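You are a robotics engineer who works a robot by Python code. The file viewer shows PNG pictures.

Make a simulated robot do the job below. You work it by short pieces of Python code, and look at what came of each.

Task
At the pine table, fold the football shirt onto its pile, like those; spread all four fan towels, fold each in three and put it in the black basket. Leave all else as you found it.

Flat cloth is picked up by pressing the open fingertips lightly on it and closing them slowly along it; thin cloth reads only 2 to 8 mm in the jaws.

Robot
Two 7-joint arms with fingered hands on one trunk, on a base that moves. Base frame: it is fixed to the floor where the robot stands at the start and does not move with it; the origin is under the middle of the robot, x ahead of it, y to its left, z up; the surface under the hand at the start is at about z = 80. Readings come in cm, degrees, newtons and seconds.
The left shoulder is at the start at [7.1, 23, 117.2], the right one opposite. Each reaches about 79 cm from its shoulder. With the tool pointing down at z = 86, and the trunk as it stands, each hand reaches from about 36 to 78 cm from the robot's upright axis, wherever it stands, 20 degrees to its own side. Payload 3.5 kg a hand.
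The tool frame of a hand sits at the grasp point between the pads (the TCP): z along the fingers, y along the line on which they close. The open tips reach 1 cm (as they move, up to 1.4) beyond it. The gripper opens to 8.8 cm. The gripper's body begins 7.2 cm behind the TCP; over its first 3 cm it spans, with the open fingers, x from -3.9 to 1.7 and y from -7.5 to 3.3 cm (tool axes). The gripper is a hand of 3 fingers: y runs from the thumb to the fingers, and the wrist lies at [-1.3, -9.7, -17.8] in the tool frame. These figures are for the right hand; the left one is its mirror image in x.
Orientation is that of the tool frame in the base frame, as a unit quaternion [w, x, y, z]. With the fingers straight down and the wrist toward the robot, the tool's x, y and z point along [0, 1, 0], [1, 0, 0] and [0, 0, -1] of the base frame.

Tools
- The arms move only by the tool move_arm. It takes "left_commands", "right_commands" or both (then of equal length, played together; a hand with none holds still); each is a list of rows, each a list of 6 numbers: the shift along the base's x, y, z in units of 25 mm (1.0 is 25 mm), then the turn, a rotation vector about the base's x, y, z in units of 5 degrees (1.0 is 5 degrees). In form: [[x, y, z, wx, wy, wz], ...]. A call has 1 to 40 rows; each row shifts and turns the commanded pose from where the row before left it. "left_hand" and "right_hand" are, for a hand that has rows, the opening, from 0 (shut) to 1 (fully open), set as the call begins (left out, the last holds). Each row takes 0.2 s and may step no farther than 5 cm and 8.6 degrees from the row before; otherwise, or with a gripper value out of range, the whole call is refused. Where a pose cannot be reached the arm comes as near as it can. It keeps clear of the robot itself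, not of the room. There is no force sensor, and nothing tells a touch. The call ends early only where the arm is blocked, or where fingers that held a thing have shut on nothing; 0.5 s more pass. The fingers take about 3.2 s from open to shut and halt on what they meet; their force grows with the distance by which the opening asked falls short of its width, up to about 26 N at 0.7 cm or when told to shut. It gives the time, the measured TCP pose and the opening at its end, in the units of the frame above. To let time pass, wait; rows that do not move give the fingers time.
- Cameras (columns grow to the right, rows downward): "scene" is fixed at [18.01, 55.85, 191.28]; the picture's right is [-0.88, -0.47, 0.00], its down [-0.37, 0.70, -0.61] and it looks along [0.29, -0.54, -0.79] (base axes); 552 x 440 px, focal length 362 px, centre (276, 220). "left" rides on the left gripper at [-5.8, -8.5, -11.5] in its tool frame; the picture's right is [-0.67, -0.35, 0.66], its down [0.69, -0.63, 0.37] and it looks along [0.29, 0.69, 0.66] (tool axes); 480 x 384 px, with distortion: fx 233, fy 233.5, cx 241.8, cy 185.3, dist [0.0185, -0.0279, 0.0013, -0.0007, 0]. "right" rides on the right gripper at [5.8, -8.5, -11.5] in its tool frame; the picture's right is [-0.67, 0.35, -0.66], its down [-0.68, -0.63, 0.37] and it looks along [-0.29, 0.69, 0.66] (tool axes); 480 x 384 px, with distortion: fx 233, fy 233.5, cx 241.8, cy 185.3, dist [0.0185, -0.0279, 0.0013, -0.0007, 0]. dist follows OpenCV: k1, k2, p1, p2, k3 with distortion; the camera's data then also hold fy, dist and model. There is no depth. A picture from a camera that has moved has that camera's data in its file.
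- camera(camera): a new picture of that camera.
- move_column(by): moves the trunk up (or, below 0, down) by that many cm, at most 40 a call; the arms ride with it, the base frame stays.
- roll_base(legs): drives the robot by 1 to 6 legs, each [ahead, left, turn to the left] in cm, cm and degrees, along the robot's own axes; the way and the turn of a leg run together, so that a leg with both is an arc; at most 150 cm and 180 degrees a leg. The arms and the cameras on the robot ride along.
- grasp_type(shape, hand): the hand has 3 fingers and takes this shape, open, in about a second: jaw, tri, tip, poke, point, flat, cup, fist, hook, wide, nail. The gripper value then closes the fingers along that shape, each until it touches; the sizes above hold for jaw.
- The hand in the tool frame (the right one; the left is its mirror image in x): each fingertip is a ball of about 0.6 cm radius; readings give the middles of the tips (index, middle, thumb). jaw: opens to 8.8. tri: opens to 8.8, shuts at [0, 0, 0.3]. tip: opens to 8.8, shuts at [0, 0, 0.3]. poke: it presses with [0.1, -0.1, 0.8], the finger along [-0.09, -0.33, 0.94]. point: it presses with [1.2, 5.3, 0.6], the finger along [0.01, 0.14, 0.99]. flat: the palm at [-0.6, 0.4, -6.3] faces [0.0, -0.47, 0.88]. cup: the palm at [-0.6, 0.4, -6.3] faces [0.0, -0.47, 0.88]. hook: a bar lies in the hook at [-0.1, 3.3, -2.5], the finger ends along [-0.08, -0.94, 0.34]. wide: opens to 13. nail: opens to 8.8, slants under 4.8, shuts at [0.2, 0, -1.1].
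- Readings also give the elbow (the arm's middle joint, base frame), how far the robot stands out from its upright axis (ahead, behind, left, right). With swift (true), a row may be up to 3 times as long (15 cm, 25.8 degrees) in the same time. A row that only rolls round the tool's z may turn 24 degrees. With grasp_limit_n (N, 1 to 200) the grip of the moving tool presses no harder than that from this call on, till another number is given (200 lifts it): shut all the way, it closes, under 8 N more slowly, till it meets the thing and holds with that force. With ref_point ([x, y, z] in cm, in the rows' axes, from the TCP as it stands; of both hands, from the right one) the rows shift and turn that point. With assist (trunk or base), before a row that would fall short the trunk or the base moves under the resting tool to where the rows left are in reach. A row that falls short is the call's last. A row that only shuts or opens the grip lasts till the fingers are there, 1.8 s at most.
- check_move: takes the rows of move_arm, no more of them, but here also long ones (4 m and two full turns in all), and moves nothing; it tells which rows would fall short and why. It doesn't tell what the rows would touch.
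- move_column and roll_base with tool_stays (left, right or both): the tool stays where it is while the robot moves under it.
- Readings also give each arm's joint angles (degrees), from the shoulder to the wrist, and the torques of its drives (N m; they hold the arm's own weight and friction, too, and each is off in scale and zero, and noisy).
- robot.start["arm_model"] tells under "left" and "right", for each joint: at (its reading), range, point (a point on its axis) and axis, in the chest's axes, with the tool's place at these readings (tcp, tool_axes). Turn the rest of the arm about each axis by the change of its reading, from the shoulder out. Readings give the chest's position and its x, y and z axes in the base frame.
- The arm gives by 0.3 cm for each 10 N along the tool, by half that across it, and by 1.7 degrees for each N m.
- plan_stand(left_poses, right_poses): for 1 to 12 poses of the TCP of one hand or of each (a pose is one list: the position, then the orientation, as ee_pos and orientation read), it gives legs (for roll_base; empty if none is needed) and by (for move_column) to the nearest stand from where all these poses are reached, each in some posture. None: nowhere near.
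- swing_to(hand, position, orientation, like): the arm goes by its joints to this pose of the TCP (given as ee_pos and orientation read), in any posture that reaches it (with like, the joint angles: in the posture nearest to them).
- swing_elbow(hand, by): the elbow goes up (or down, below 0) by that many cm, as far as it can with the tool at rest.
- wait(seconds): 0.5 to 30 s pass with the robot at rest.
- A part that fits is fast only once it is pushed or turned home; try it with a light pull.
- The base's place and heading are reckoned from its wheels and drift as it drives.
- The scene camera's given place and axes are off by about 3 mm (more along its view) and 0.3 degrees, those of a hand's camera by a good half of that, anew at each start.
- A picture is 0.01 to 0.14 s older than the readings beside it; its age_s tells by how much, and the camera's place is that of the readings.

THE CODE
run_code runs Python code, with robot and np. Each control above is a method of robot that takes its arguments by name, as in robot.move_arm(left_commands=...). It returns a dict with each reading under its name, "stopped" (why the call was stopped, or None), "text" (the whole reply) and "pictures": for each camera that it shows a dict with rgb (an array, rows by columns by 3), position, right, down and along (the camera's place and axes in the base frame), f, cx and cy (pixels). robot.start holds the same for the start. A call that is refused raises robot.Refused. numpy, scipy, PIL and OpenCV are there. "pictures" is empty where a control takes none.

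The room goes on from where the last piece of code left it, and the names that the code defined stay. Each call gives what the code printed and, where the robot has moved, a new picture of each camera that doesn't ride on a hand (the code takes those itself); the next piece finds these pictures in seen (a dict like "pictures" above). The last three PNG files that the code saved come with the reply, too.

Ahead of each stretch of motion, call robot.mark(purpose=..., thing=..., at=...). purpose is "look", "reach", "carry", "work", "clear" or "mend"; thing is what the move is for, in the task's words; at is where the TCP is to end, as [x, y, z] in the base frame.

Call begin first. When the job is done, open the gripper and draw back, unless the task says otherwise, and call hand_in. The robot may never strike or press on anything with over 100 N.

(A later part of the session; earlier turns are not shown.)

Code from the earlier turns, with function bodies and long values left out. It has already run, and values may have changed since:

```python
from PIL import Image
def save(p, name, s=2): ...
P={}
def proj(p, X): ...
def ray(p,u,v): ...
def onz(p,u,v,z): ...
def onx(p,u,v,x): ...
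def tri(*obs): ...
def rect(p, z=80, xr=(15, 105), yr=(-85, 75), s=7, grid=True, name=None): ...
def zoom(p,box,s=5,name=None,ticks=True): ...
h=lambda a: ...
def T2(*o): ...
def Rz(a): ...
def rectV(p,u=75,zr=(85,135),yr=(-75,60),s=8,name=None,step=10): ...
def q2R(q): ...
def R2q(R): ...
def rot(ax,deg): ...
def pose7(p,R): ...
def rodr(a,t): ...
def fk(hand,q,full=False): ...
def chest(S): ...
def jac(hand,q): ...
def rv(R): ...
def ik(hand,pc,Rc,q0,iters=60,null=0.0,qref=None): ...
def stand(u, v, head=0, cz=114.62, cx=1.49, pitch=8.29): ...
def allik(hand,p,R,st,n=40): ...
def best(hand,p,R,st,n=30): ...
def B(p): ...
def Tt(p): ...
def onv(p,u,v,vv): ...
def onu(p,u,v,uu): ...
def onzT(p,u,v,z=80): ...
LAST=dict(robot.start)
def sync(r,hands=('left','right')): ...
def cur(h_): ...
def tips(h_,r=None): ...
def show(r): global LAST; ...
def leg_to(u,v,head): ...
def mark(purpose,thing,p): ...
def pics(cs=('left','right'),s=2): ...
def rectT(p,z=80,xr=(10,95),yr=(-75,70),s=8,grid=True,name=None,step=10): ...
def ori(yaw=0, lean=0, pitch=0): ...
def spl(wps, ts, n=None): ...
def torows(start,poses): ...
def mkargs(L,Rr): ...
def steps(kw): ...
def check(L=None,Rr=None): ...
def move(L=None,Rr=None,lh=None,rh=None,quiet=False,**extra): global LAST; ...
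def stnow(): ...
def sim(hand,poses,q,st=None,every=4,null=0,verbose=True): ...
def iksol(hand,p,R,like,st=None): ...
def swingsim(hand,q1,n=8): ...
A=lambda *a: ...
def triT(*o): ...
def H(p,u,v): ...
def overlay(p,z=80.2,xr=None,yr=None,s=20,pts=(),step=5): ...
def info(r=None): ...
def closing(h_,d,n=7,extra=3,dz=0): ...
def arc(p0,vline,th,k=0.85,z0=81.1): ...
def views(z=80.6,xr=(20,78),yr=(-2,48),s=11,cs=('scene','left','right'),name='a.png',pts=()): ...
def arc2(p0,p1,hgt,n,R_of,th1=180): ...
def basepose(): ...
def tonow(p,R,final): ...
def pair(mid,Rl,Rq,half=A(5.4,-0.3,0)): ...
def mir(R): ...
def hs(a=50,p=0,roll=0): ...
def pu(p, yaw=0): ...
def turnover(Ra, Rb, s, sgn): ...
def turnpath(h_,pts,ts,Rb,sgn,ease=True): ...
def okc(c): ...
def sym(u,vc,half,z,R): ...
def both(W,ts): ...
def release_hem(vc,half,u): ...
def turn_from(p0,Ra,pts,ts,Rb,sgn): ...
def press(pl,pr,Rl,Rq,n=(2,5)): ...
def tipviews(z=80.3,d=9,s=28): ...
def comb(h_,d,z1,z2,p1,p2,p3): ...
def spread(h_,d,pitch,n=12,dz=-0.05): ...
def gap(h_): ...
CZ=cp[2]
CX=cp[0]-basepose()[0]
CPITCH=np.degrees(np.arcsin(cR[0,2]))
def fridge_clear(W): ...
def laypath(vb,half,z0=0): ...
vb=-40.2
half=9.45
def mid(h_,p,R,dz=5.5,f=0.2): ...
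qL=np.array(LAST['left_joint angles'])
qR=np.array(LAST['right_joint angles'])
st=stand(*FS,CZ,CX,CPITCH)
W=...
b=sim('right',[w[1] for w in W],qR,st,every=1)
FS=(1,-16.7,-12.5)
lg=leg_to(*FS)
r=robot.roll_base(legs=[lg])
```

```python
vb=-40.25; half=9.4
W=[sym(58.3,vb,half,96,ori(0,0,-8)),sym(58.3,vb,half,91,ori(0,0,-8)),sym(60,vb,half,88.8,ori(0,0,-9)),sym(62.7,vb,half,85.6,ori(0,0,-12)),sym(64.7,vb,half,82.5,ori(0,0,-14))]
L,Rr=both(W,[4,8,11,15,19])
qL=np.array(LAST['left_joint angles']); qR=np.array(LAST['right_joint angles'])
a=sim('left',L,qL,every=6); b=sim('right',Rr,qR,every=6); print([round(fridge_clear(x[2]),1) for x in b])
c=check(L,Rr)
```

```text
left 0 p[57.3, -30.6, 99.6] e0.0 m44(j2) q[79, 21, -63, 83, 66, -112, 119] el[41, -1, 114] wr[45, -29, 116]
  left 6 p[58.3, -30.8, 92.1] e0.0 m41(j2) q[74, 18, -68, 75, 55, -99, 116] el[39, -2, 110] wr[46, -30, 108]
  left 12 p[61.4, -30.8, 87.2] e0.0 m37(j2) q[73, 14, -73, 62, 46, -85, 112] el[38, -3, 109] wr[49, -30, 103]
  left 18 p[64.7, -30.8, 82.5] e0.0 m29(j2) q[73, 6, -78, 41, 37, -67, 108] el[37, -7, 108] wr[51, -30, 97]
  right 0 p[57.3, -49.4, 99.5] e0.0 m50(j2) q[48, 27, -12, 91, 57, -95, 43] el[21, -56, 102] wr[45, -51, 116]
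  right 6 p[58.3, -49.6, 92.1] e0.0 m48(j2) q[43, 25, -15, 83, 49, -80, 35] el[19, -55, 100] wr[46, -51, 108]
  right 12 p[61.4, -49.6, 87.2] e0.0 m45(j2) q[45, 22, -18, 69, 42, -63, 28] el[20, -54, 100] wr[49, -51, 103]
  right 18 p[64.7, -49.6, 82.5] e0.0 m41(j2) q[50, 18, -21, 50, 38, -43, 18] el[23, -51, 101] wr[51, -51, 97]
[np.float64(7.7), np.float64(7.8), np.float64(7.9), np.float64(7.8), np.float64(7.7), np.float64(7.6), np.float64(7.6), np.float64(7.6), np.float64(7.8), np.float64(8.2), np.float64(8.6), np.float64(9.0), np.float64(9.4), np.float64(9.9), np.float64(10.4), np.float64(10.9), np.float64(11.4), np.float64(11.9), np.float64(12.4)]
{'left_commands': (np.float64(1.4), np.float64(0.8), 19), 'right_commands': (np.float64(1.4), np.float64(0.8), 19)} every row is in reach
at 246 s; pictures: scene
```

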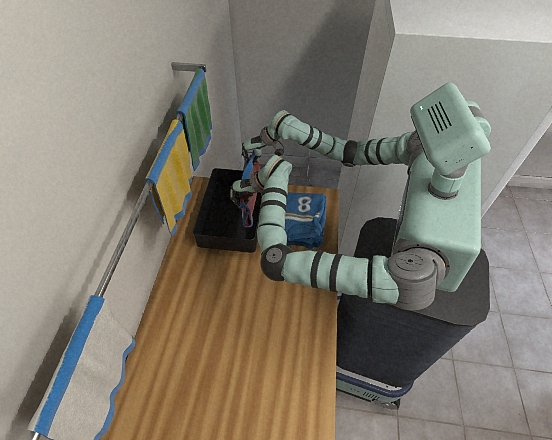

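```python
mark('carry','red fan towel',L[-1][0])
move(L[:4],Rr[:4])
el=Tt(LAST['right_elbow']); print(el, b[3][2][3].round(1))
if el[1]>-57.5:
    move(L[4:],Rr[4:]); info(); print(gap('left'),gap('right'))
pics()
```

```text
t 247.9 stopped None base [7.39, -15.49, 9.1]
  left [ 58.31 -30.77  96.03] open 0.0 q [76, 20, -65, 79, 60, -106, 117] el [ 40.  -1. 112.]
  right [ 58.3  -49.58  96.07] open 0.0 q [46, 26, -14, 87, 53, -88, 39] el [ 20. -56. 101.]
  > left joints allow a turn about the tool's z of: [130.0, -60.0]
  > right joints allow a turn about the tool's z of: [70.0, -90.0]
[ 19.96907307 -55.55003259 101.2       ] [ 20.1 -55.6 101.1]
t 251.5 stopped None base [7.38, -15.49, 9.1]
  left [ 64.53 -30.82  82.88] open 0.0 q [72, 7, -77, 43, 37, -68, 108] el [ 37.  -6. 108.]
  right [ 64.57 -49.48  82.95] open 0.0 q [50, 19, -21, 52, 38, -44, 19] el [ 22. -51. 101.]
  > left joints allow a turn about the tool's z of: [50.0, -20.0]
  > right joints allow a turn about the tool's z of: [70.0, -30.0]
   left cmd [ 64.7  -30.85  82.5 ] tips [[64.82, -31.39, 82.51], [64.85, -29.86, 82.47], [63.18, -30.94, 82.28]] tq [11.19, 2.95, 2.17, -0.19, 0.06, -0.41, -0.23]
   right cmd [ 64.7  -49.65  82.5 ] tips [[65.06, -49.0, 82.7], [65.01, -50.34, 82.4], [63.26, -49.5, 82.33]] tq [10.87, 3.37, 1.33, 2.28, -0.16, -0.33, -0.1]
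1.66 1.78
at 251 s; pictures: scene, left.png, right.png
```

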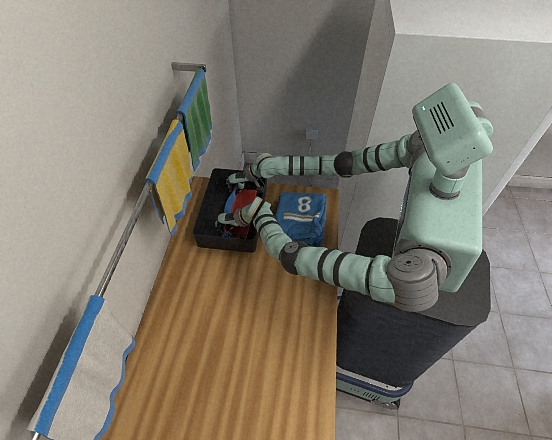

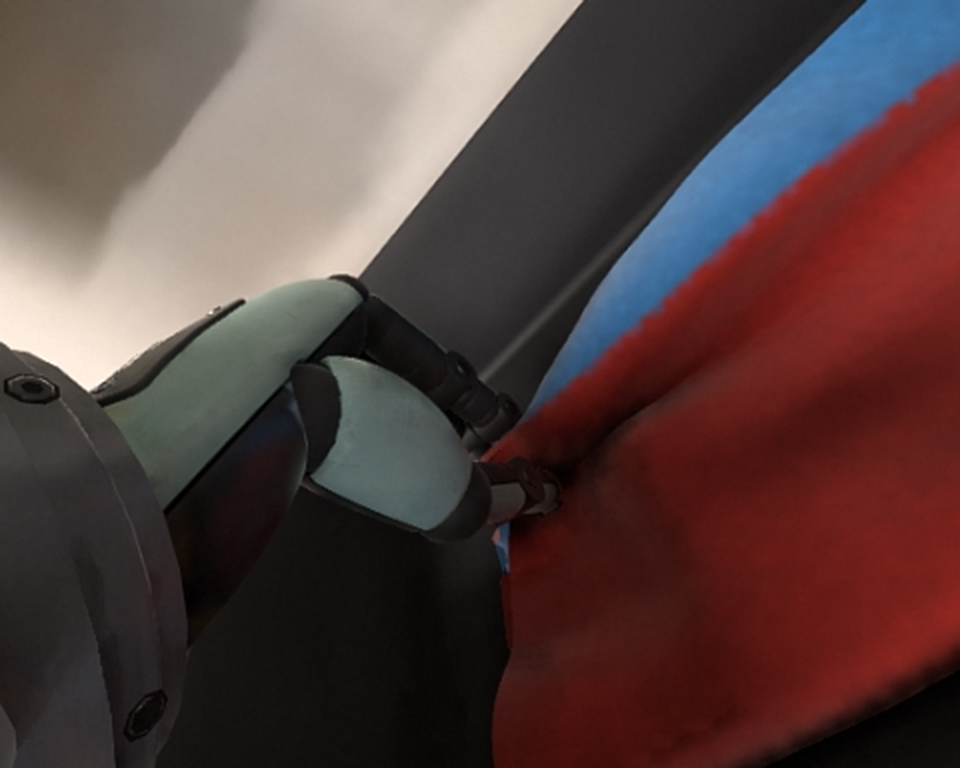

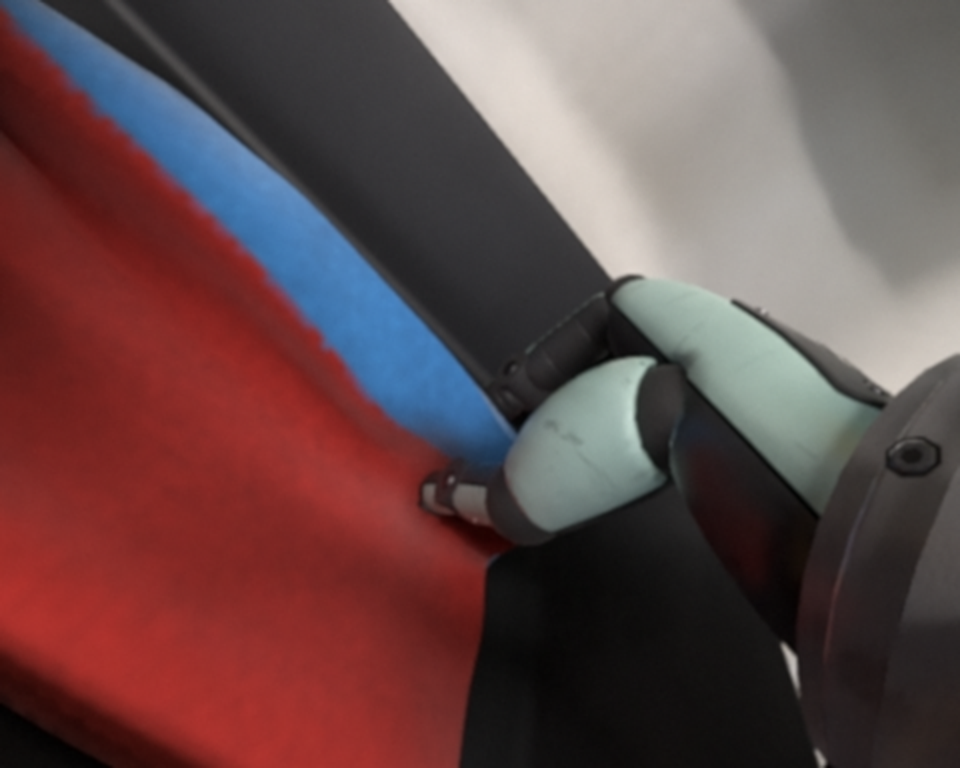

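```python
mark('clear','red fan towel',A(64,-30.8,92))
L,Rr=both([sym(65.6,vb,half,83.2,ori(0,0,-14))],[3])
move(L,Rr,lh=0.2,rh=0.2,quiet=True)
L,Rr=both([sym(66,vb,half,84.6,ori(0,0,-14)),sym(64,vb,half,92,ori(0,0,-18))],[3,8])
move(L,Rr,lh=0.5,rh=0.5); pics()
P['scene']=robot.camera(camera='scene')['pictures']['scene']
views(z=81.8,xr=(48,78),yr=(-60,-20),s=14)
```

```text
t 255.1 stopped None base [7.38, -15.49, 9.1]
  left [ 64.03 -30.71  91.95] open 4.32 q [75, 16, -72, 65, 42, -87, 113] el [ 39.  -3. 111.]
  right [ 63.96 -49.6   92.08] open 4.25 q [47, 23, -17, 72, 40, -60, 28] el [ 21. -54. 101.]
  > left joints allow a turn about the tool's z of: [60.0, -40.0]
  > right joints allow a turn about the tool's z of: [100.0, -70.0]
at 255 s; pictures: scene, left.png, right.png, a.png
```

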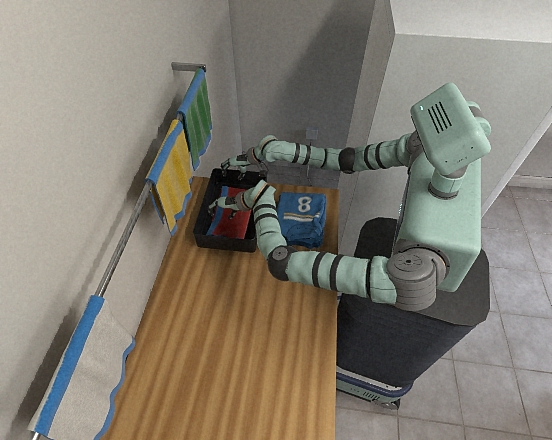

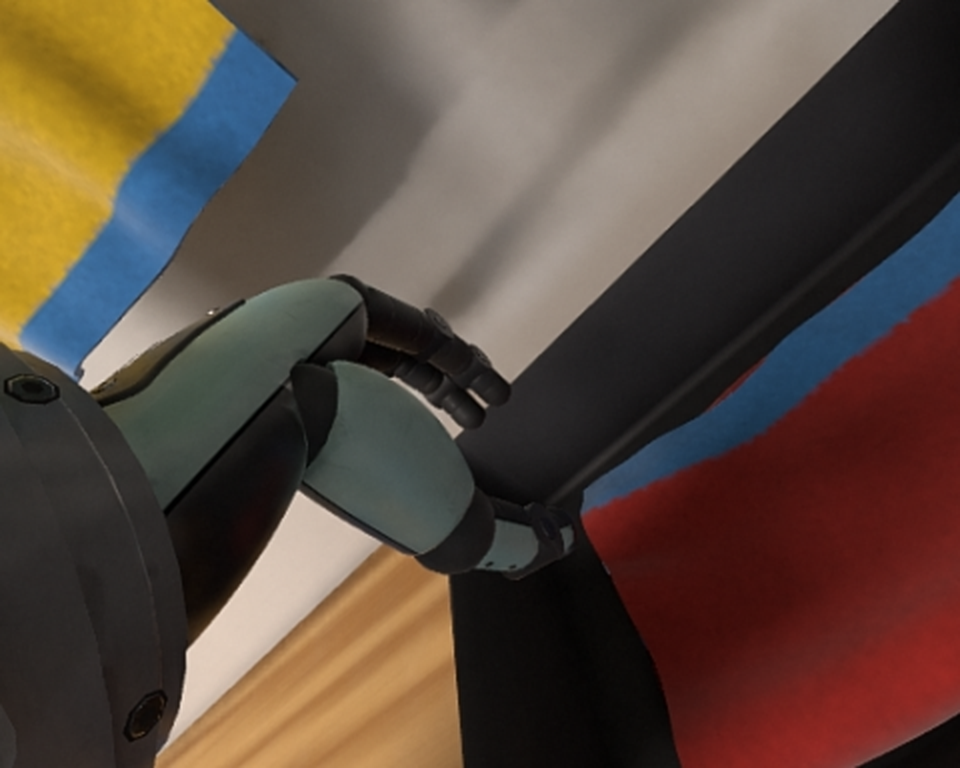

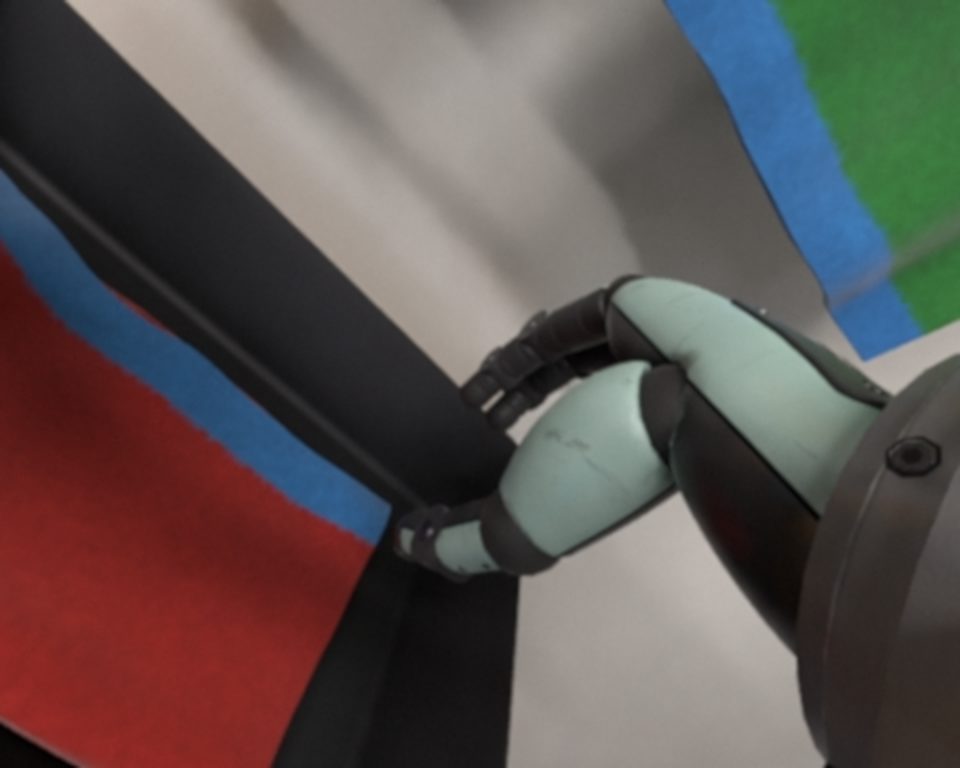

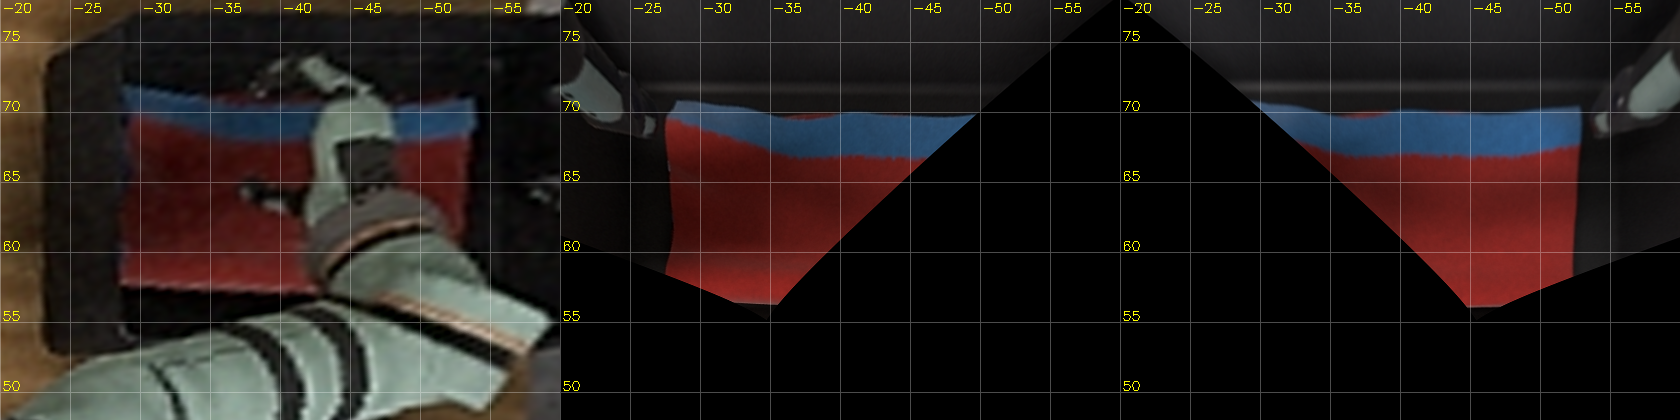

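```python
def summ(tag,a,b):
    print(tag,'eL %.1f eR %.1f mL %.0f mR %.0f clear %.1f'%(max(x[1] for x in a),max(x[1] for x in b),min(x[3] for x in a),min(x[3] for x in b),min(fridge_clear(x[2]) for x in b)),'zel',round(min(x[2][3][2] for x in a+b)),'qL',a[-1][0].round().astype(int).tolist(),'qR',b[-1][0].round().astype(int).tolist(),'elR',b[-1][2][3].round(),'elL',a[-1][2][3].round())
def chain(W,ts,l0,r0): return spl([l0]+[w[0] for w in W],[0]+ts), spl([r0]+[w[1] for w in W],[0]+ts)
qL=np.array(LAST['left_joint angles']); qR=np.array(LAST['right_joint angles'])
def trytowel(vc,st,qL,qR,l0=None,r0=None):
    l0=l0 or cur('left'); r0=r0 or cur('right')
    L=turn_from(*l0,[A(61,(l0[0][1]+vc+9.7)/2,99),A(66,vc+9.7,100)],[12,26],mir(pu(50)),1)
    Rr=turn_from(*r0,[A(61,(r0[0][1]+vc-9.7)/2,99),A(66,vc-9.7,100)],[12,26],pu(50),-1)
    a=sim('left',L,qL,st,verbose=False); b=sim('right',Rr,qR,st,verbose=False); summ(' turn',a,b)
    L2,R2=chain([sym(73.5,vc,9.7,106,pu(50))],[7],L[-1],Rr[-1])
    a=sim('left',L2,a[-1][0],st,verbose=False); b=sim('right',R2,b[-1][0],st,verbose=False); summ(' grasp',a,b)
    L3,R3=chain([sym(63,vc,9.9,111,pu(35)),sym(53,vc,10,127,pu(5)),sym(47,vc,10,148,pu(-20))],[6,13,22],L2[-1],R2[-1])
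    a=sim('left',L3,a[-1][0],st,verbose=False); b=sim('right',R3,b[-1][0],st,verbose=False); summ(' pull',a,b)
    print('   clear',[round(fridge_clear(x[2])) for x in b])
for vc in (-23,-49.3):
    print(vc); trytowel(vc,stnow(),qL,qR)
```

```text
-23
 turn eL 0.0 eR 0.0 mL 10 mR 38 clear 6.6 zel 100 qL [92, 21, -137, 78, 41, -117, 13] qR [64, 15, -80, 56, -39, -66, -32] elR [ 27. -47. 105.] elL [ 41.  -2. 118.]
 grasp eL 0.0 eR 0.0 mL 4 mR 24 clear 17.2 zel 106 qL [99, 21, -143, 67, 36, -95, 4] qR [77, 4, -83, 26, -43, -50, -23] elR [ 29. -40. 109.] elL [ 41.  -3. 121.]
 pull eL 0.0 eR 0.0 mL 0 mR 16 clear 9.5 zel 109 qL [167, 52, -115, 76, 164, -114, -84] qR [134, 41, -56, 64, 148, -142, -79] elR [ 22. -49. 144.] elL [ 21.   9. 151.]
   clear [18, 16, 15, 13, 12, 11, 10, 10, 10, 10, 10, 10, 10, 10, 10, 10, 11, 11, 11, 12, 13, 14]
-49.3
 turn eL 5.9 eR 0.0 mL 5 mR 45 clear 0.0 zel 99 qL [88, -17, -140, 22, 49, -86, -22] qR [48, 32, -42, 47, -111, -34, 2] elR [ 20. -57. 102.] elL [ 30. -17. 111.]
 grasp eL 7.8 eR 2.3 mL 6 mR 0 clear 7.7 zel 103 qL [95, -12, -141, 22, 48, -76, -27] qR [74, 17, -76, 2, -104, -44, 38] elR [ 29. -47. 110.] elL [ 33. -16. 114.]
 pull eL 8.7 eR 16.2 mL 0 mR 0 clear 10.2 zel 109 qL [152, 0, -13, 2, 67, -126, -88] qR [137, 46, -147, 2, -152, -122, 172] elR [ 21. -53. 142.] elL [ 20. -15. 144.]
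   clear [17, 16, 16, 15, 15, 14, 13, 11, 11, 11, 11, 11, 11, 10, 10, 10, 10, 10, 10, 10, 10, 11]
at 255 s; pictures: none, as the robot has not moved
```

```python
vc=-23
l0=cur('left'); r0=cur('right')
L=turn_from(*l0,[A(61,(l0[0][1]+vc+9.7)/2,99),A(66,vc+9.7,100)],[12,26],mir(pu(50)),1)
Rr=turn_from(*r0,[A(61,(r0[0][1]+vc-9.7)/2,99),A(66,vc-9.7,100)],[12,26],pu(50),-1)
L2,R2=chain([sym(73.5,vc,9.7,106,pu(50))],[7],L[-1],Rr[-1])
L3,R3=chain([sym(63,vc,9.9,111,pu(35)),sym(53,vc,10,127,pu(5)),sym(47,vc,10,148,pu(-20))],[6,13,22],L2[-1],R2[-1])
a=sim('left',L+L2+L3,qL,every=4); b=sim('right',Rr+R2+R3,qR,every=4)
c=check(L+L2,Rr+R2)
c=check(L[1::2]+L2[::2]+L3[1::2],Rr[1::2]+R2[::2]+R3[1::2])
```

```text
left 0 p[63.5, -30.1, 92.8] e0.0 m41(j2) q[76, 18, -73, 68, 42, -89, 109] el[40, -2, 111] wr[48, -29, 106]
  left 4 p[62.0, -27.0, 95.9] e0.0 m47(j2) q[80, 24, -81, 81, 43, -98, 94] el[41, 0, 114] wr[45, -28, 107]
  left 8 p[61.2, -24.1, 98.1] e0.0 m50(j2) q[84, 27, -89, 89, 44, -105, 79] el[41, 1, 116] wr[43, -26, 107]
  left 12 p[61.0, -21.4, 99.1] e0.0 m47(j3) q[88, 28, -100, 93, 43, -110, 64] el[42, 1, 118] wr[42, -24, 104]
  left 16 p[61.7, -18.8, 99.6] e0.0 m36(j3) q[90, 27, -111, 92, 41, -114, 49] el[42, 0, 119] wr[42, -22, 101]
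  left 20 p[63.1, -16.3, 99.9] e0.0 m24(j3) q[92, 25, -123, 88, 41, -117, 34] el[42, 0, 119] wr[43, -19, 97]
  left 24 p[65.3, -13.9, 100.0] e0.0 m13(j3) q[92, 22, -134, 80, 41, -118, 18] el[41, -1, 118] wr[46, -15, 93]
  left 28 p[69.2, -13.3, 102.6] e0.0 m7(j3) q[96, 21, -140, 74, 39, -108, 9] el[41, -2, 119] wr[50, -15, 95]
  left 32 p[73.5, -13.3, 106.0] e0.0 m4(j3) q[99, 21, -143, 67, 36, -95, 4] el[41, -3, 121] wr[55, -15, 99]
  left 36 p[66.3, -13.2, 108.7] e0.0 m9(j3) q[111, 30, -138, 98, 46, -105, 4] el[41, 0, 129] wr[46, -14, 105]
  left 40 p[59.8, -13.1, 114.5] e0.0 m14(j3) q[127, 40, -133, 120, 57, -98, -5] el[37, 3, 138] wr[40, -14, 115]
  left 44 p[54.0, -13.0, 124.6] e0.0 m17(j4) q[150, 54, -126, 127, 84, -79, -37] el[29, 9, 147] wr[35, -14, 131]
  left 48 p[50.4, -13.0, 133.9] e0.0 m7(j1) q[163, 60, -120, 115, 120, -81, -67] el[23, 12, 149] wr[33, -14, 145]
  left 52 p[47.7, -13.0, 143.3] e0.0 m2(j1) q[168, 56, -118, 93, 150, -99, -83] el[21, 11, 151] wr[33, -14, 157]
  left 54 p[47.0, -13.0, 148.0] e0.0 m0(j5) q[167, 52, -115, 76, 164, -114, -84] el[21, 9, 151] wr[34, -14, 163]
  right 0 p[63.5, -48.9, 92.8] e0.0 m47(j2) q[46, 24, -19, 75, 38, -59, 24] el[21, -54, 101] wr[48, -50, 106]
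  right 4 p[62.0, -46.0, 95.9] e0.0 m50(j2) q[45, 27, -28, 88, 29, -59, 14] el[19, -56, 101] wr[45, -45, 107]
  right 8 p[61.2, -43.2, 98.1] e0.0 m50(j4) q[46, 30, -38, 94, 16, -58, 3] el[19, -56, 101] wr[43, -41, 107]
  right 12 p[61.0, -40.5, 99.1] e0.0 m49(j4) q[48, 31, -48, 95, 0, -58, -6] el[20, -56, 102] wr[42, -38, 104]
  right 16 p[61.7, -38.0, 99.6] e0.0 m52(j2) q[52, 29, -59, 90, -16, -59, -14] el[22, -55, 102] wr[42, -35, 101]
  right 20 p[63.1, -35.6, 99.9] e0.0 m48(j2) q[57, 25, -69, 79, -28, -62, -22] el[24, -53, 104] wr[43, -33, 97]
  right 24 p[65.3, -33.3, 100.0] e0.0 m41(j2) q[63, 18, -78, 62, -37, -65, -30] el[26, -49, 105] wr[46, -32, 93]
  right 28 p[69.2, -32.7, 102.6] e0.0 m35(j2) q[69, 12, -80, 47, -39, -60, -30] el[28, -45, 107] wr[50, -31, 95]
  right 32 p[73.5, -32.7, 106.0] e0.0 m24(j4) q[77, 4, -83, 26, -43, -50, -23] el[29, -40, 109] wr[55, -31, 99]
  right 36 p[66.3, -32.8, 108.7] e0.0 m50(j2) q[70, 27, -73, 80, -12, -64, -60] el[27, -53, 110] wr[46, -32, 105]
  right 40 p[59.8, -32.9, 114.5] e0.0 m38(j4) q[73, 37, -64, 106, 24, -83, -76] el[26, -57, 113] wr[40, -32, 115]
  right 44 p[54.0, -33.0, 124.6] e0.0 m29(j4) q[86, 42, -50, 115, 73, -109, -77] el[27, -58, 121] wr[35, -32, 131]
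  right 48 p[50.4, -33.0, 133.9] e0.0 m39(j4) q[104, 45, -46, 105, 109, -123, -73] el[26, -56, 131] wr[33, -32, 145]
  right 52 p[47.7, -33.0, 143.3] e0.0 m28(j5) q[124, 45, -51, 83, 136, -134, -76] el[23, -53, 140] wr[33, -32, 157]
  right 54 p[47.0, -33.0, 148.0] e0.0 m16(j5) q[134, 41, -56, 64, 148, -142, -79] el[22, -49, 144] wr[34, -32, 163]
{'left_commands': (np.float64(1.4), np.float64(7.2), 33), 'right_commands': (np.float64(1.4), np.float64(7.2), 33)} every row is in reach
{'left_commands': (np.float64(5.9), np.float64(14.3), 28), 'right_commands': (np.float64(5.9), np.float64(14.3), 28)} every row is in reach
at 255 s; pictures: scene
```

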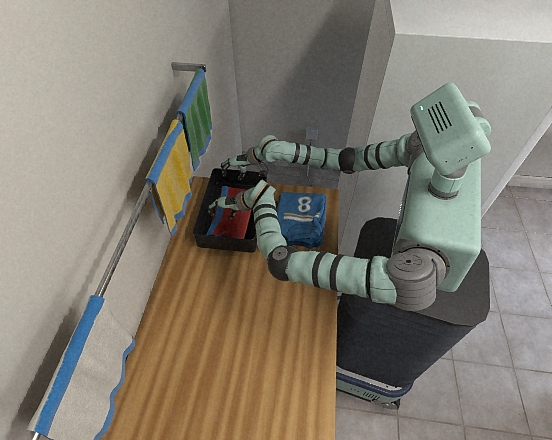

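```python
HP=[((0,3,0.3),0.8),((0,-3,0.3),0.8),((-1,4.5,-4),1.5),((-1,2,-8),2.5),((-1,-5,-8),3),((-1.3,-5,-13),4.5),((-1.3,-9.7,-17.8),5),((5.8,-8.5,-11.5),2.5)]
def handpts(h_,p,R):
    s=1 if h_=='right' else -1
    return [(p+R@A(s*q[0],q[1],q[2]),r) for q,r in HP]
BOX={'basket':((51.8,74.5),(-57,-23.5),(80,87.8)),'pile':((29,46.5),(-50,-26),(80,86.5)),'yellow':((72,78),(-34,-11.8),(104.3,127)),'green':((72,78),(-61,-37.5),(104.3,127)),'white':((72,78),(18.9,43),(104.3,127)),'table':((22.5,84),(-58.5,51),(70,80)),'wall':((85,99),(-200,200),(0,250))}
def boxd(p,b): return np.linalg.norm([max(b[i][0]-p[i],0,p[i]-b[i][1]) for i in range(3)])
def clearance(h_,path,names=None):
    out={}
    for n,b in BOX.items():
        if names and n not in names: continue
        d=[(boxd(q,b)-r,i,k) for i,(p,R) in enumerate(path) for k,(q,r) in enumerate(handpts(h_,p,R))]
        m=min(d)
        if m[0]<6: out[n]=(round(m[0],1),m[1],m[2])
    return out
L=turn_from(*l0,[A(61.5,-25,101),A(66.5,vc+9.7,103)],[9,25],mir(pu(50)),1)
Rr=turn_from(*r0,[A(61.5,-44,101),A(66.5,vc-9.7,103)],[9,25],pu(50),-1)
print(clearance('left',L[3:]),clearance('right',Rr[3:]))
a=sim('left',L,qL,every=6); b=sim('right',Rr,qR,every=6); print([round(fridge_clear(x[2]),1) for x in b])
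c=check(L,Rr)
```

```text
{'yellow': (np.float64(3.4), 21, 0)} {'basket': (np.float64(3.8), 21, 6), 'pile': (np.float64(4.2), 21, 6), 'yellow': (np.float64(3.4), 21, 0), 'green': (np.float64(5.6), 21, 0)}
  left 0 p[63.5, -30.2, 93.3] e0.0 m41(j2) q[77, 18, -73, 68, 43, -90, 109] el[40, -2, 111] wr[48, -29, 107]
  left 6 p[61.6, -26.4, 100.0] e0.0 m49(j2) q[85, 26, -83, 86, 47, -104, 84] el[41, 0, 116] wr[44, -28, 110]
  left 12 p[61.8, -22.2, 101.9] e0.0 m48(j3) q[91, 28, -99, 92, 44, -110, 59] el[42, 0, 119] wr[42, -25, 106]
  left 18 p[63.3, -17.9, 102.7] e0.0 m30(j3) q[95, 27, -117, 91, 42, -115, 35] el[42, 0, 121] wr[43, -21, 101]
  left 24 p[66.5, -13.3, 103.0] e0.0 m11(j3) q[96, 24, -136, 82, 41, -117, 11] el[42, -1, 120] wr[48, -15, 96]
  right 0 p[63.5, -49.0, 93.3] e0.0 m47(j2) q[47, 24, -19, 75, 38, -60, 24] el[21, -54, 101] wr[48, -50, 107]
  right 6 p[61.6, -45.3, 100.0] e0.0 m50(j4) q[47, 31, -32, 94, 27, -62, 7] el[20, -57, 102] wr[44, -44, 110]
  right 12 p[61.8, -41.3, 101.9] e0.0 m48(j4) q[51, 33, -48, 96, 3, -58, -10] el[21, -57, 103] wr[42, -38, 106]
  right 18 p[63.3, -37.1, 102.7] e0.0 m52(j2) q[58, 29, -65, 86, -20, -60, -23] el[24, -55, 105] wr[43, -34, 101]
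  right 24 p[66.5, -32.7, 103.0] e0.0 m41(j2) q[67, 18, -80, 61, -35, -66, -36] el[27, -49, 106] wr[48, -31, 96]
[np.float64(9.1), np.float64(8.5), np.float64(7.9), np.float64(7.4), np.float64(7.0), np.float64(6.6), np.float64(6.4), np.float64(6.3), np.float64(6.3), np.float64(6.3), np.float64(6.5), np.float64(6.7), np.float64(7.0), np.float64(7.4), np.float64(7.8), np.float64(8.3), np.float64(8.9), np.float64(9.5), np.float64(10.3), np.float64(11.1), np.float64(11.9), np.float64(12.8), np.float64(13.8), np.float64(14.9), np.float64(16.0)]
{'left_commands': (np.float64(1.5), np.float64(7.4), 25), 'right_commands': (np.float64(1.5), np.float64(7.4), 25)} every row is in reach
at 255 s; pictures: scene
```

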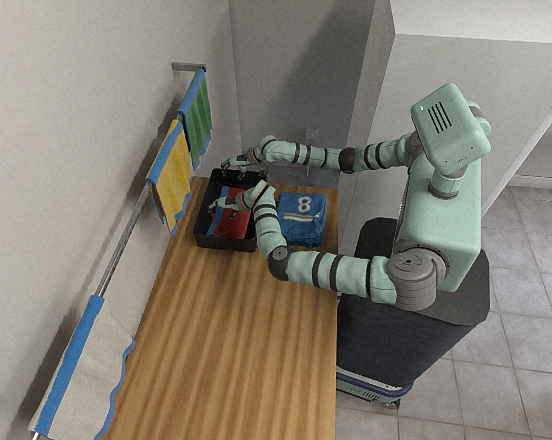

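```python
L=turn_from(*l0,[A(64,-23.5,100.5),A(66.5,vc+9.7,103)],[9,25],mir(pu(50)),1)
Rr=turn_from(*r0,[A(64.5,-42.5,100.5),A(66.5,vc-9.7,103)],[9,25],pu(50),-1)
print(clearance('left',L[3:]),clearance('right',Rr[3:]))
b=sim('right',Rr,qR,verbose=False); print(min(fridge_clear(x[2]) for x in b))
c=check(L,Rr)
if okc(c):
    mark('reach','yellow fan towel',L[-1][0])
    move(L,Rr,lh=0.5,rh=0.5); pics()
```

```text
{'yellow': (np.float64(3.4), 21, 0)} {'basket': (np.float64(3.8), 21, 6), 'pile': (np.float64(4.2), 21, 6), 'yellow': (np.float64(3.4), 21, 0), 'green': (np.float64(4.5), 1, 2)}
9.096107420543534
{'left_commands': (np.float64(1.5), np.float64(7.4), 25), 'right_commands': (np.float64(1.5), np.float64(7.4), 25)} every row is in reach
t 261.1 stopped None base [7.38, -15.49, 9.1]
  left [ 66.54 -13.17 102.96] open 4.32 q [90, 30, -125, 84, 31, -116, 2] el [ 42.   3. 118.]
  right [ 66.6  -32.59 103.03] open 4.25 q [67, 19, -80, 62, -34, -66, -37] el [ 27. -49. 107.]
  > left joints allow a turn about the tool's z of: [70.0, -120.0]
  > right joints allow a turn about the tool's z of: [70.0, -40.0]
at 261 s; pictures: scene, left.png, right.png
```

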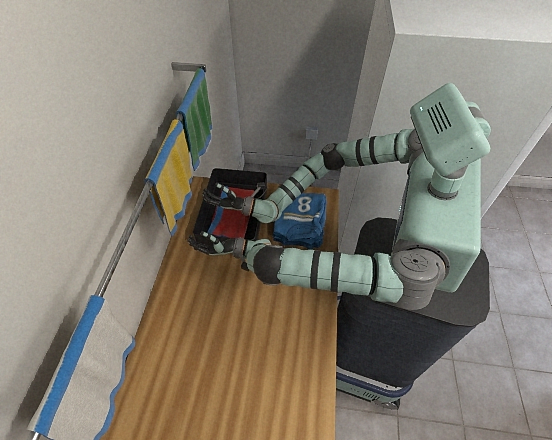

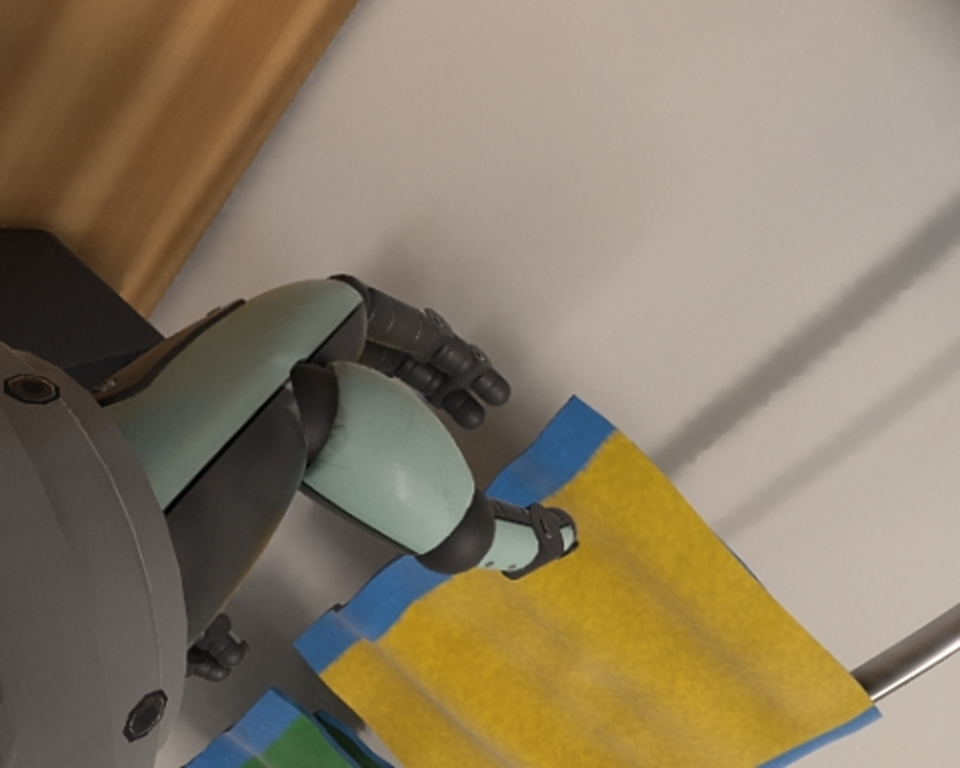

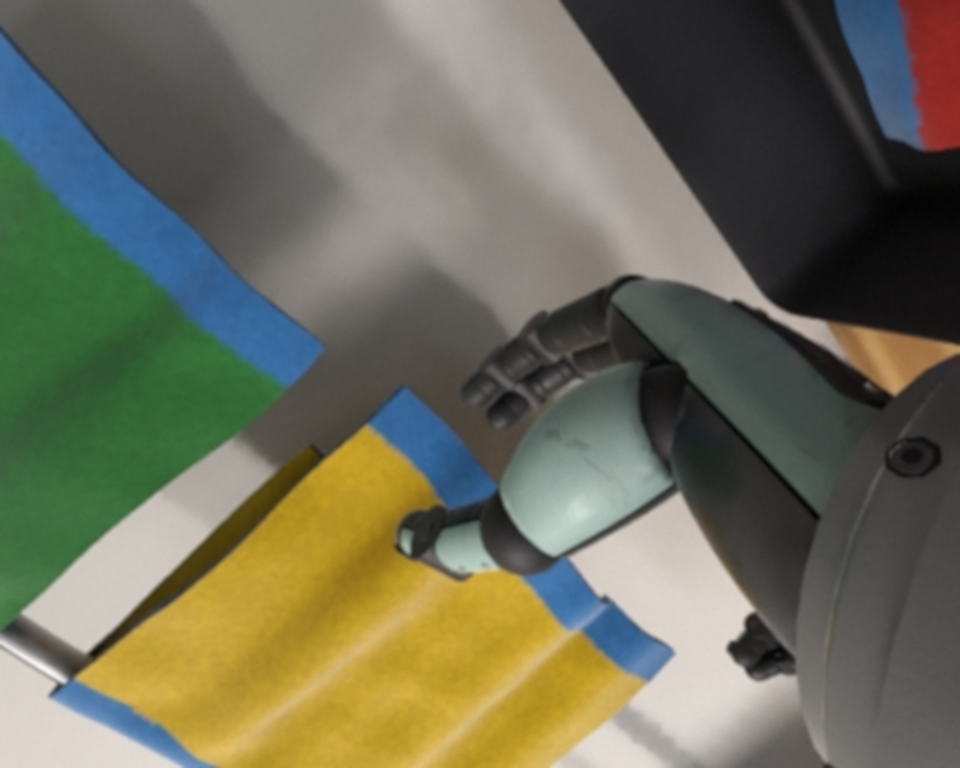

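```python
Pl,Pr=P['left'],P['right']
print('L corner',triT(H(Pl,574,394),H(Pr,675,653)))
print('L band top',triT(H(Pl,617,429),H(Pr,646,680)))
print('R corner',triT(H(Pl,293,645),H(Pr,405,386)))
print('R band top',triT(H(Pl,319,675),H(Pr,368,424)))
print('green L corner',triT(H(Pl,271,687),H(Pr,326,349)))
print('top L',triT(H(Pl,881,715),H(Pr,560,790)) if False else '')
for (a_,b_) in [(574,394),(550,420),(525,452),(490,485)]: print(onu(Pl,h(a_),h(b_),73.3).round(1))
for (a_,b_) in [(405,386),(440,417),(470,452),(497,484)]: print(onu(Pr,h(a_),h(b_),73.3).round(1))
```

```text
L corner (array([ 73.23, -11.43, 104.46]), array([0.02, 0.02]))
L band top (array([ 73.29, -11.24, 106.94]), array([0.05, 0.05]))
R corner (array([ 73.58, -34.18, 104.04]), array([0., 0.]))
R band top (array([ 73.22, -34.17, 106.37]), array([0.03, 0.03]))
green L corner (array([ 73.42, -37.82, 105.09]), array([0.1, 0.1]))
top L 
[ 73.3 -11.4 104.5]
[ 73.3 -13.1 104.6]
[ 73.3 -15.1 104.9]
[ 73.3 -17.6 104.9]
[ 73.3 -34.2 104. ]
[ 73.3 -32.  103.9]
[ 73.3 -29.7 104.1]
[ 73.3 -27.5 104.4]
at 261 s; pictures: none, as the robot has not moved
```

```python
P['scene']=robot.camera(camera='scene')['pictures']['scene']
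overlay_=overlay(P['scene'],z=104.3,xr=(60,84),yr=(-66,-6),s=24,pts=[A(73.23,-11.43,0),A(73.58,-34.18,0),A(73.42,-37.8,0)],step=2); Image.fromarray(overlay_).save('a.png')
```

```text
at 261 s; pictures: a.png
```

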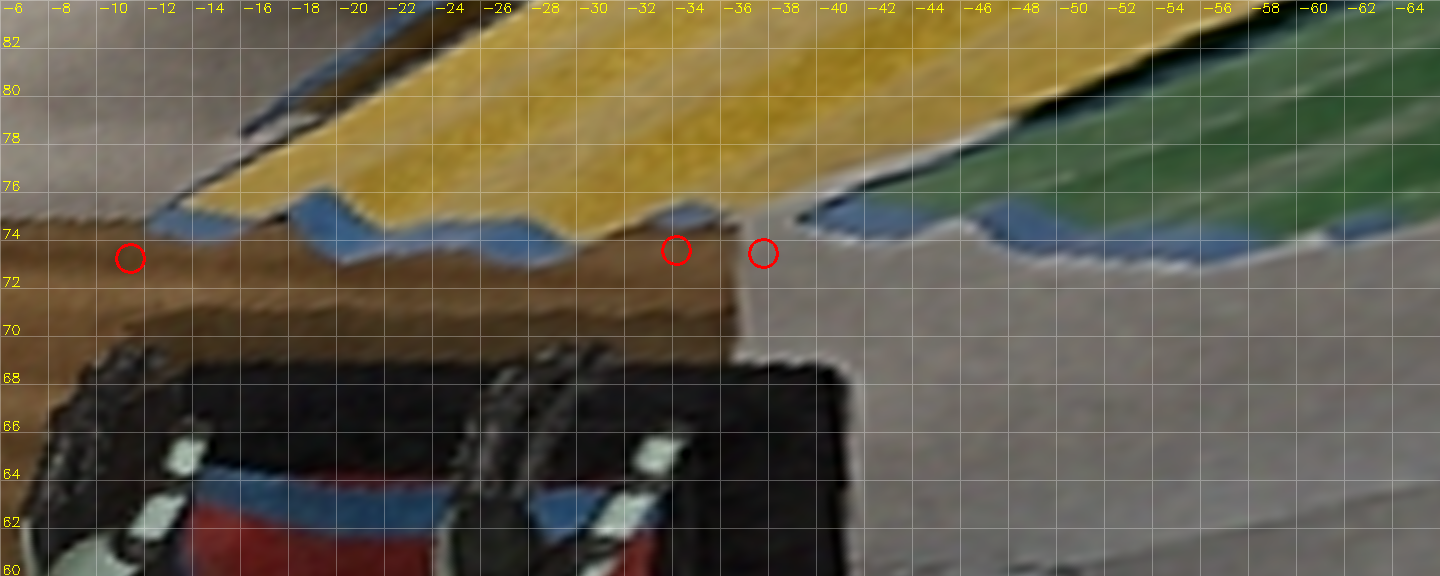

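```python
gl=A(73.25,-13.3,105.8); gr=A(73.7,-32.3,105.3); d=A(np.cos(np.radians(50)),0,np.sin(np.radians(50)))
L=spl([cur('left'),(gl-d*3,mir(pu(50))),(gl,mir(pu(50)))],[0,4,7]); Rr=spl([cur('right'),(gr-d*3,pu(50)),(gr,pu(50))],[0,4,7])
c=check(L,Rr)
if okc(c):
    mark('reach','yellow fan towel',gl)
    move(L,Rr,quiet=True); info()
    mark('work','yellow fan towel',gl)
    move([L[-1]]*8,[Rr[-1]]*8,lh=0,rh=0); print(gap('left'),gap('right')); pics()
```

```text
{'left_commands': (np.float64(1.5), np.float64(0.0), 7), 'right_commands': (np.float64(1.6), np.float64(0.0), 7)} every row is in reach
   left cmd [ 73.25 -13.3  105.8 ] tips [[75.49, -12.75, 104.14], [75.51, -14.11, 104.15], [71.26, -13.24, 107.76]] tq [16.34, 4.64, 3.41, -1.45, -0.32, -0.55, -0.09]
   right cmd [ 73.7 -32.3 105.3] tips [[76.31, -32.6, 103.83], [76.3, -31.25, 103.63], [71.95, -32.21, 107.32]] tq [15.24, 2.74, 1.38, 0.1, -0.24, -0.55, -0.05]
t 267.4 stopped None base [7.38, -15.49, 9.1]
  left [ 73.27 -13.23 105.75] open 0.0 q [91, 29, -123, 69, 22, -97, -8] el [ 42.   2. 119.]
  right [ 73.98 -32.17 105.22] open 0.0 q [78, -1, -86, 16, -46, -48, -17] el [ 29. -37. 109.]
  > left joints allow a turn about the tool's z of: [50.0, -100.0]
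  > right joints allow a turn about the tool's z of: [20.0, 0.0]
1.18 0.88
at 267 s; pictures: scene, left.png, right.png
```

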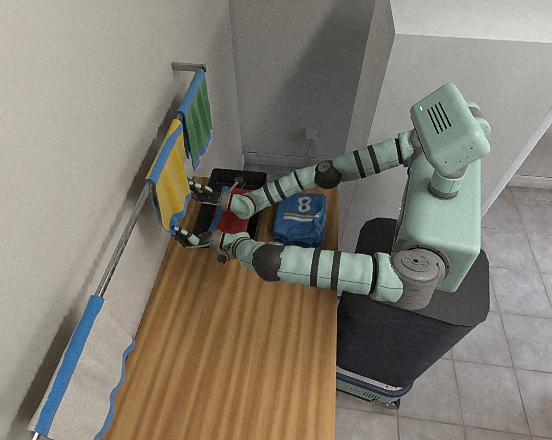

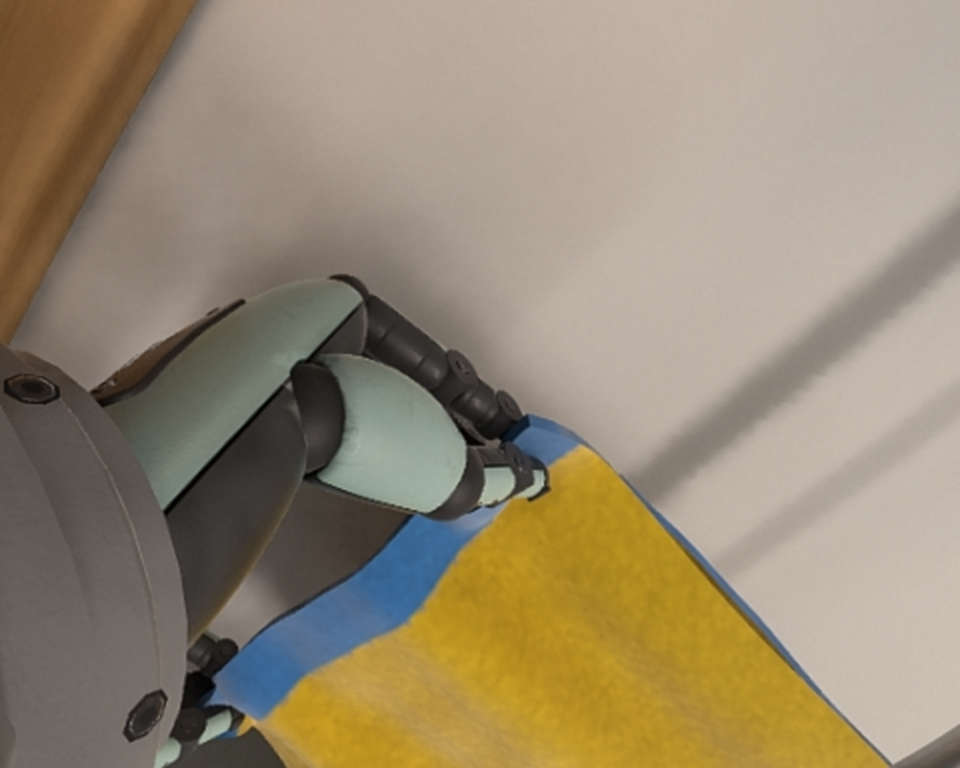

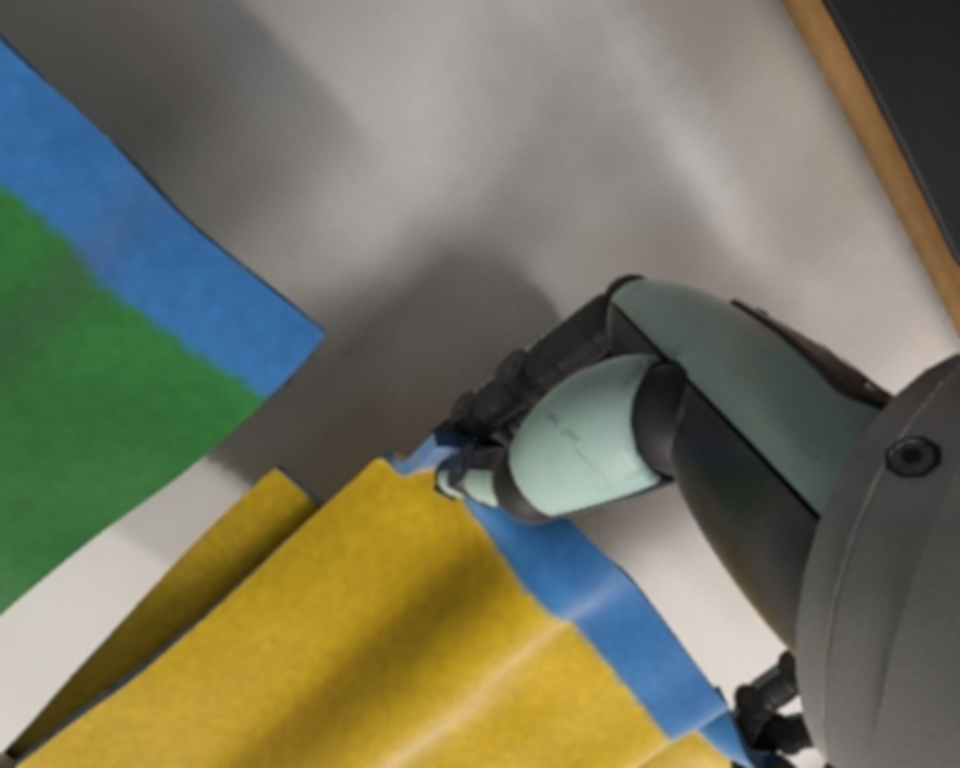

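```python
vc=-22.8
Lp,Rp=both([sym(63,vc,9.8,111,pu(35)),sym(53,vc,10,127,pu(5)),sym(47,vc,10.1,148,pu(-20))],[6,13,22])
qL=np.array(LAST['left_joint angles']); qR=np.array(LAST['right_joint angles'])
a=sim('left',Lp,qL,every=4); b=sim('right',Rp,qR,every=4); print([round(fridge_clear(x[2])) for x in b])
c=check(Lp,Rp)
if okc(c):
    mark('carry','yellow fan towel',Lp[-1][0])
    move(Lp[:7],Rp[:7]); print(gap('left'),gap('right')); pics()
```

```text
left 0 p[71.4, -13.2, 106.2] e0.0 m25(j3) q[93, 32, -122, 77, 24, -100, -9] el[42, 3, 120] wr[52, -14, 100]
  left 4 p[64.6, -13.0, 109.8] e0.0 m31(j3) q[100, 43, -116, 104, 37, -110, -13] el[42, 7, 125] wr[45, -14, 107]
  left 8 p[58.2, -12.9, 116.8] e0.0 m19(j4) q[113, 54, -107, 125, 61, -109, -24] el[39, 11, 133] wr[38, -14, 119]
  left 12 p[53.0, -12.8, 127.0] e0.0 m18(j4) q[131, 63, -96, 126, 98, -102, -45] el[33, 14, 141] wr[34, -14, 135]
  left 16 p[49.6, -12.7, 136.3] e0.0 m27(j1) q[143, 64, -91, 111, 127, -108, -59] el[29, 14, 145] wr[33, -14, 148]
  left 20 p[47.3, -12.7, 145.6] e0.0 m10(j5) q[153, 58, -93, 86, 154, -123, -69] el[26, 11, 148] wr[33, -14, 160]
  left 21 p[47.0, -12.7, 148.0] e0.0 m3(j5) q[156, 55, -94, 77, 161, -129, -70] el[25, 10, 149] wr[34, -14, 163]
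  right 0 p[71.8, -32.4, 105.8] e0.0 m35(j2) q[74, 12, -79, 45, -35, -54, -36] el[29, -45, 109] wr[53, -31, 99]
  right 4 p[64.6, -32.6, 109.7] e0.0 m53(j2) q[70, 30, -71, 87, -5, -68, -65] el[27, -54, 110] wr[45, -31, 107]
  right 8 p[58.2, -32.7, 116.9] e0.0 m33(j4) q[75, 39, -60, 111, 36, -90, -78] el[27, -57, 115] wr[38, -31, 119]
  right 12 p[53.0, -32.8, 127.0] e0.0 m30(j4) q[91, 43, -48, 114, 85, -114, -75] el[27, -57, 124] wr[34, -32, 135]
  right 16 p[49.6, -32.9, 136.3] e0.0 m39(j6) q[109, 46, -47, 101, 116, -125, -73] el[26, -55, 134] wr[33, -32, 148]
  right 20 p[47.3, -32.9, 145.6] e0.0 m22(j5) q[128, 43, -53, 75, 142, -137, -77] el[22, -51, 142] wr[33, -32, 160]
  right 21 p[47.0, -32.9, 148.0] e0.0 m15(j5) q[134, 41, -56, 65, 149, -142, -79] el[22, -49, 144] wr[34, -32, 163]
[19, 17, 15, 14, 12, 11, 11, 10, 10, 10, 10, 10, 10, 10, 10, 11, 11, 11, 11, 12, 13, 14]
{'left_commands': (np.float64(3.0), np.float64(4.3), 22), 'right_commands': (np.float64(2.9), np.float64(4.3), 22)} every row is in reach
t 269.4 stopped None base [7.38, -15.49, 9.1]
  left [ 61.43 -12.91 112.5 ] open 0.0 q [104, 49, -112, 116, 47, -112, -18] el [ 41.   9. 129.]
  right [ 61.46 -32.55 112.56] open 0.0 q [69, 34, -64, 101, 12, -77, -76] el [ 26. -56. 111.]
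  > left joints allow a turn about the tool's z of: [90.0, -190.0]
  > right joints allow a turn about the tool's z of: [240.0, -210.0]
1.12 0.88
at 269 s; pictures: scene, left.png, right.png
```

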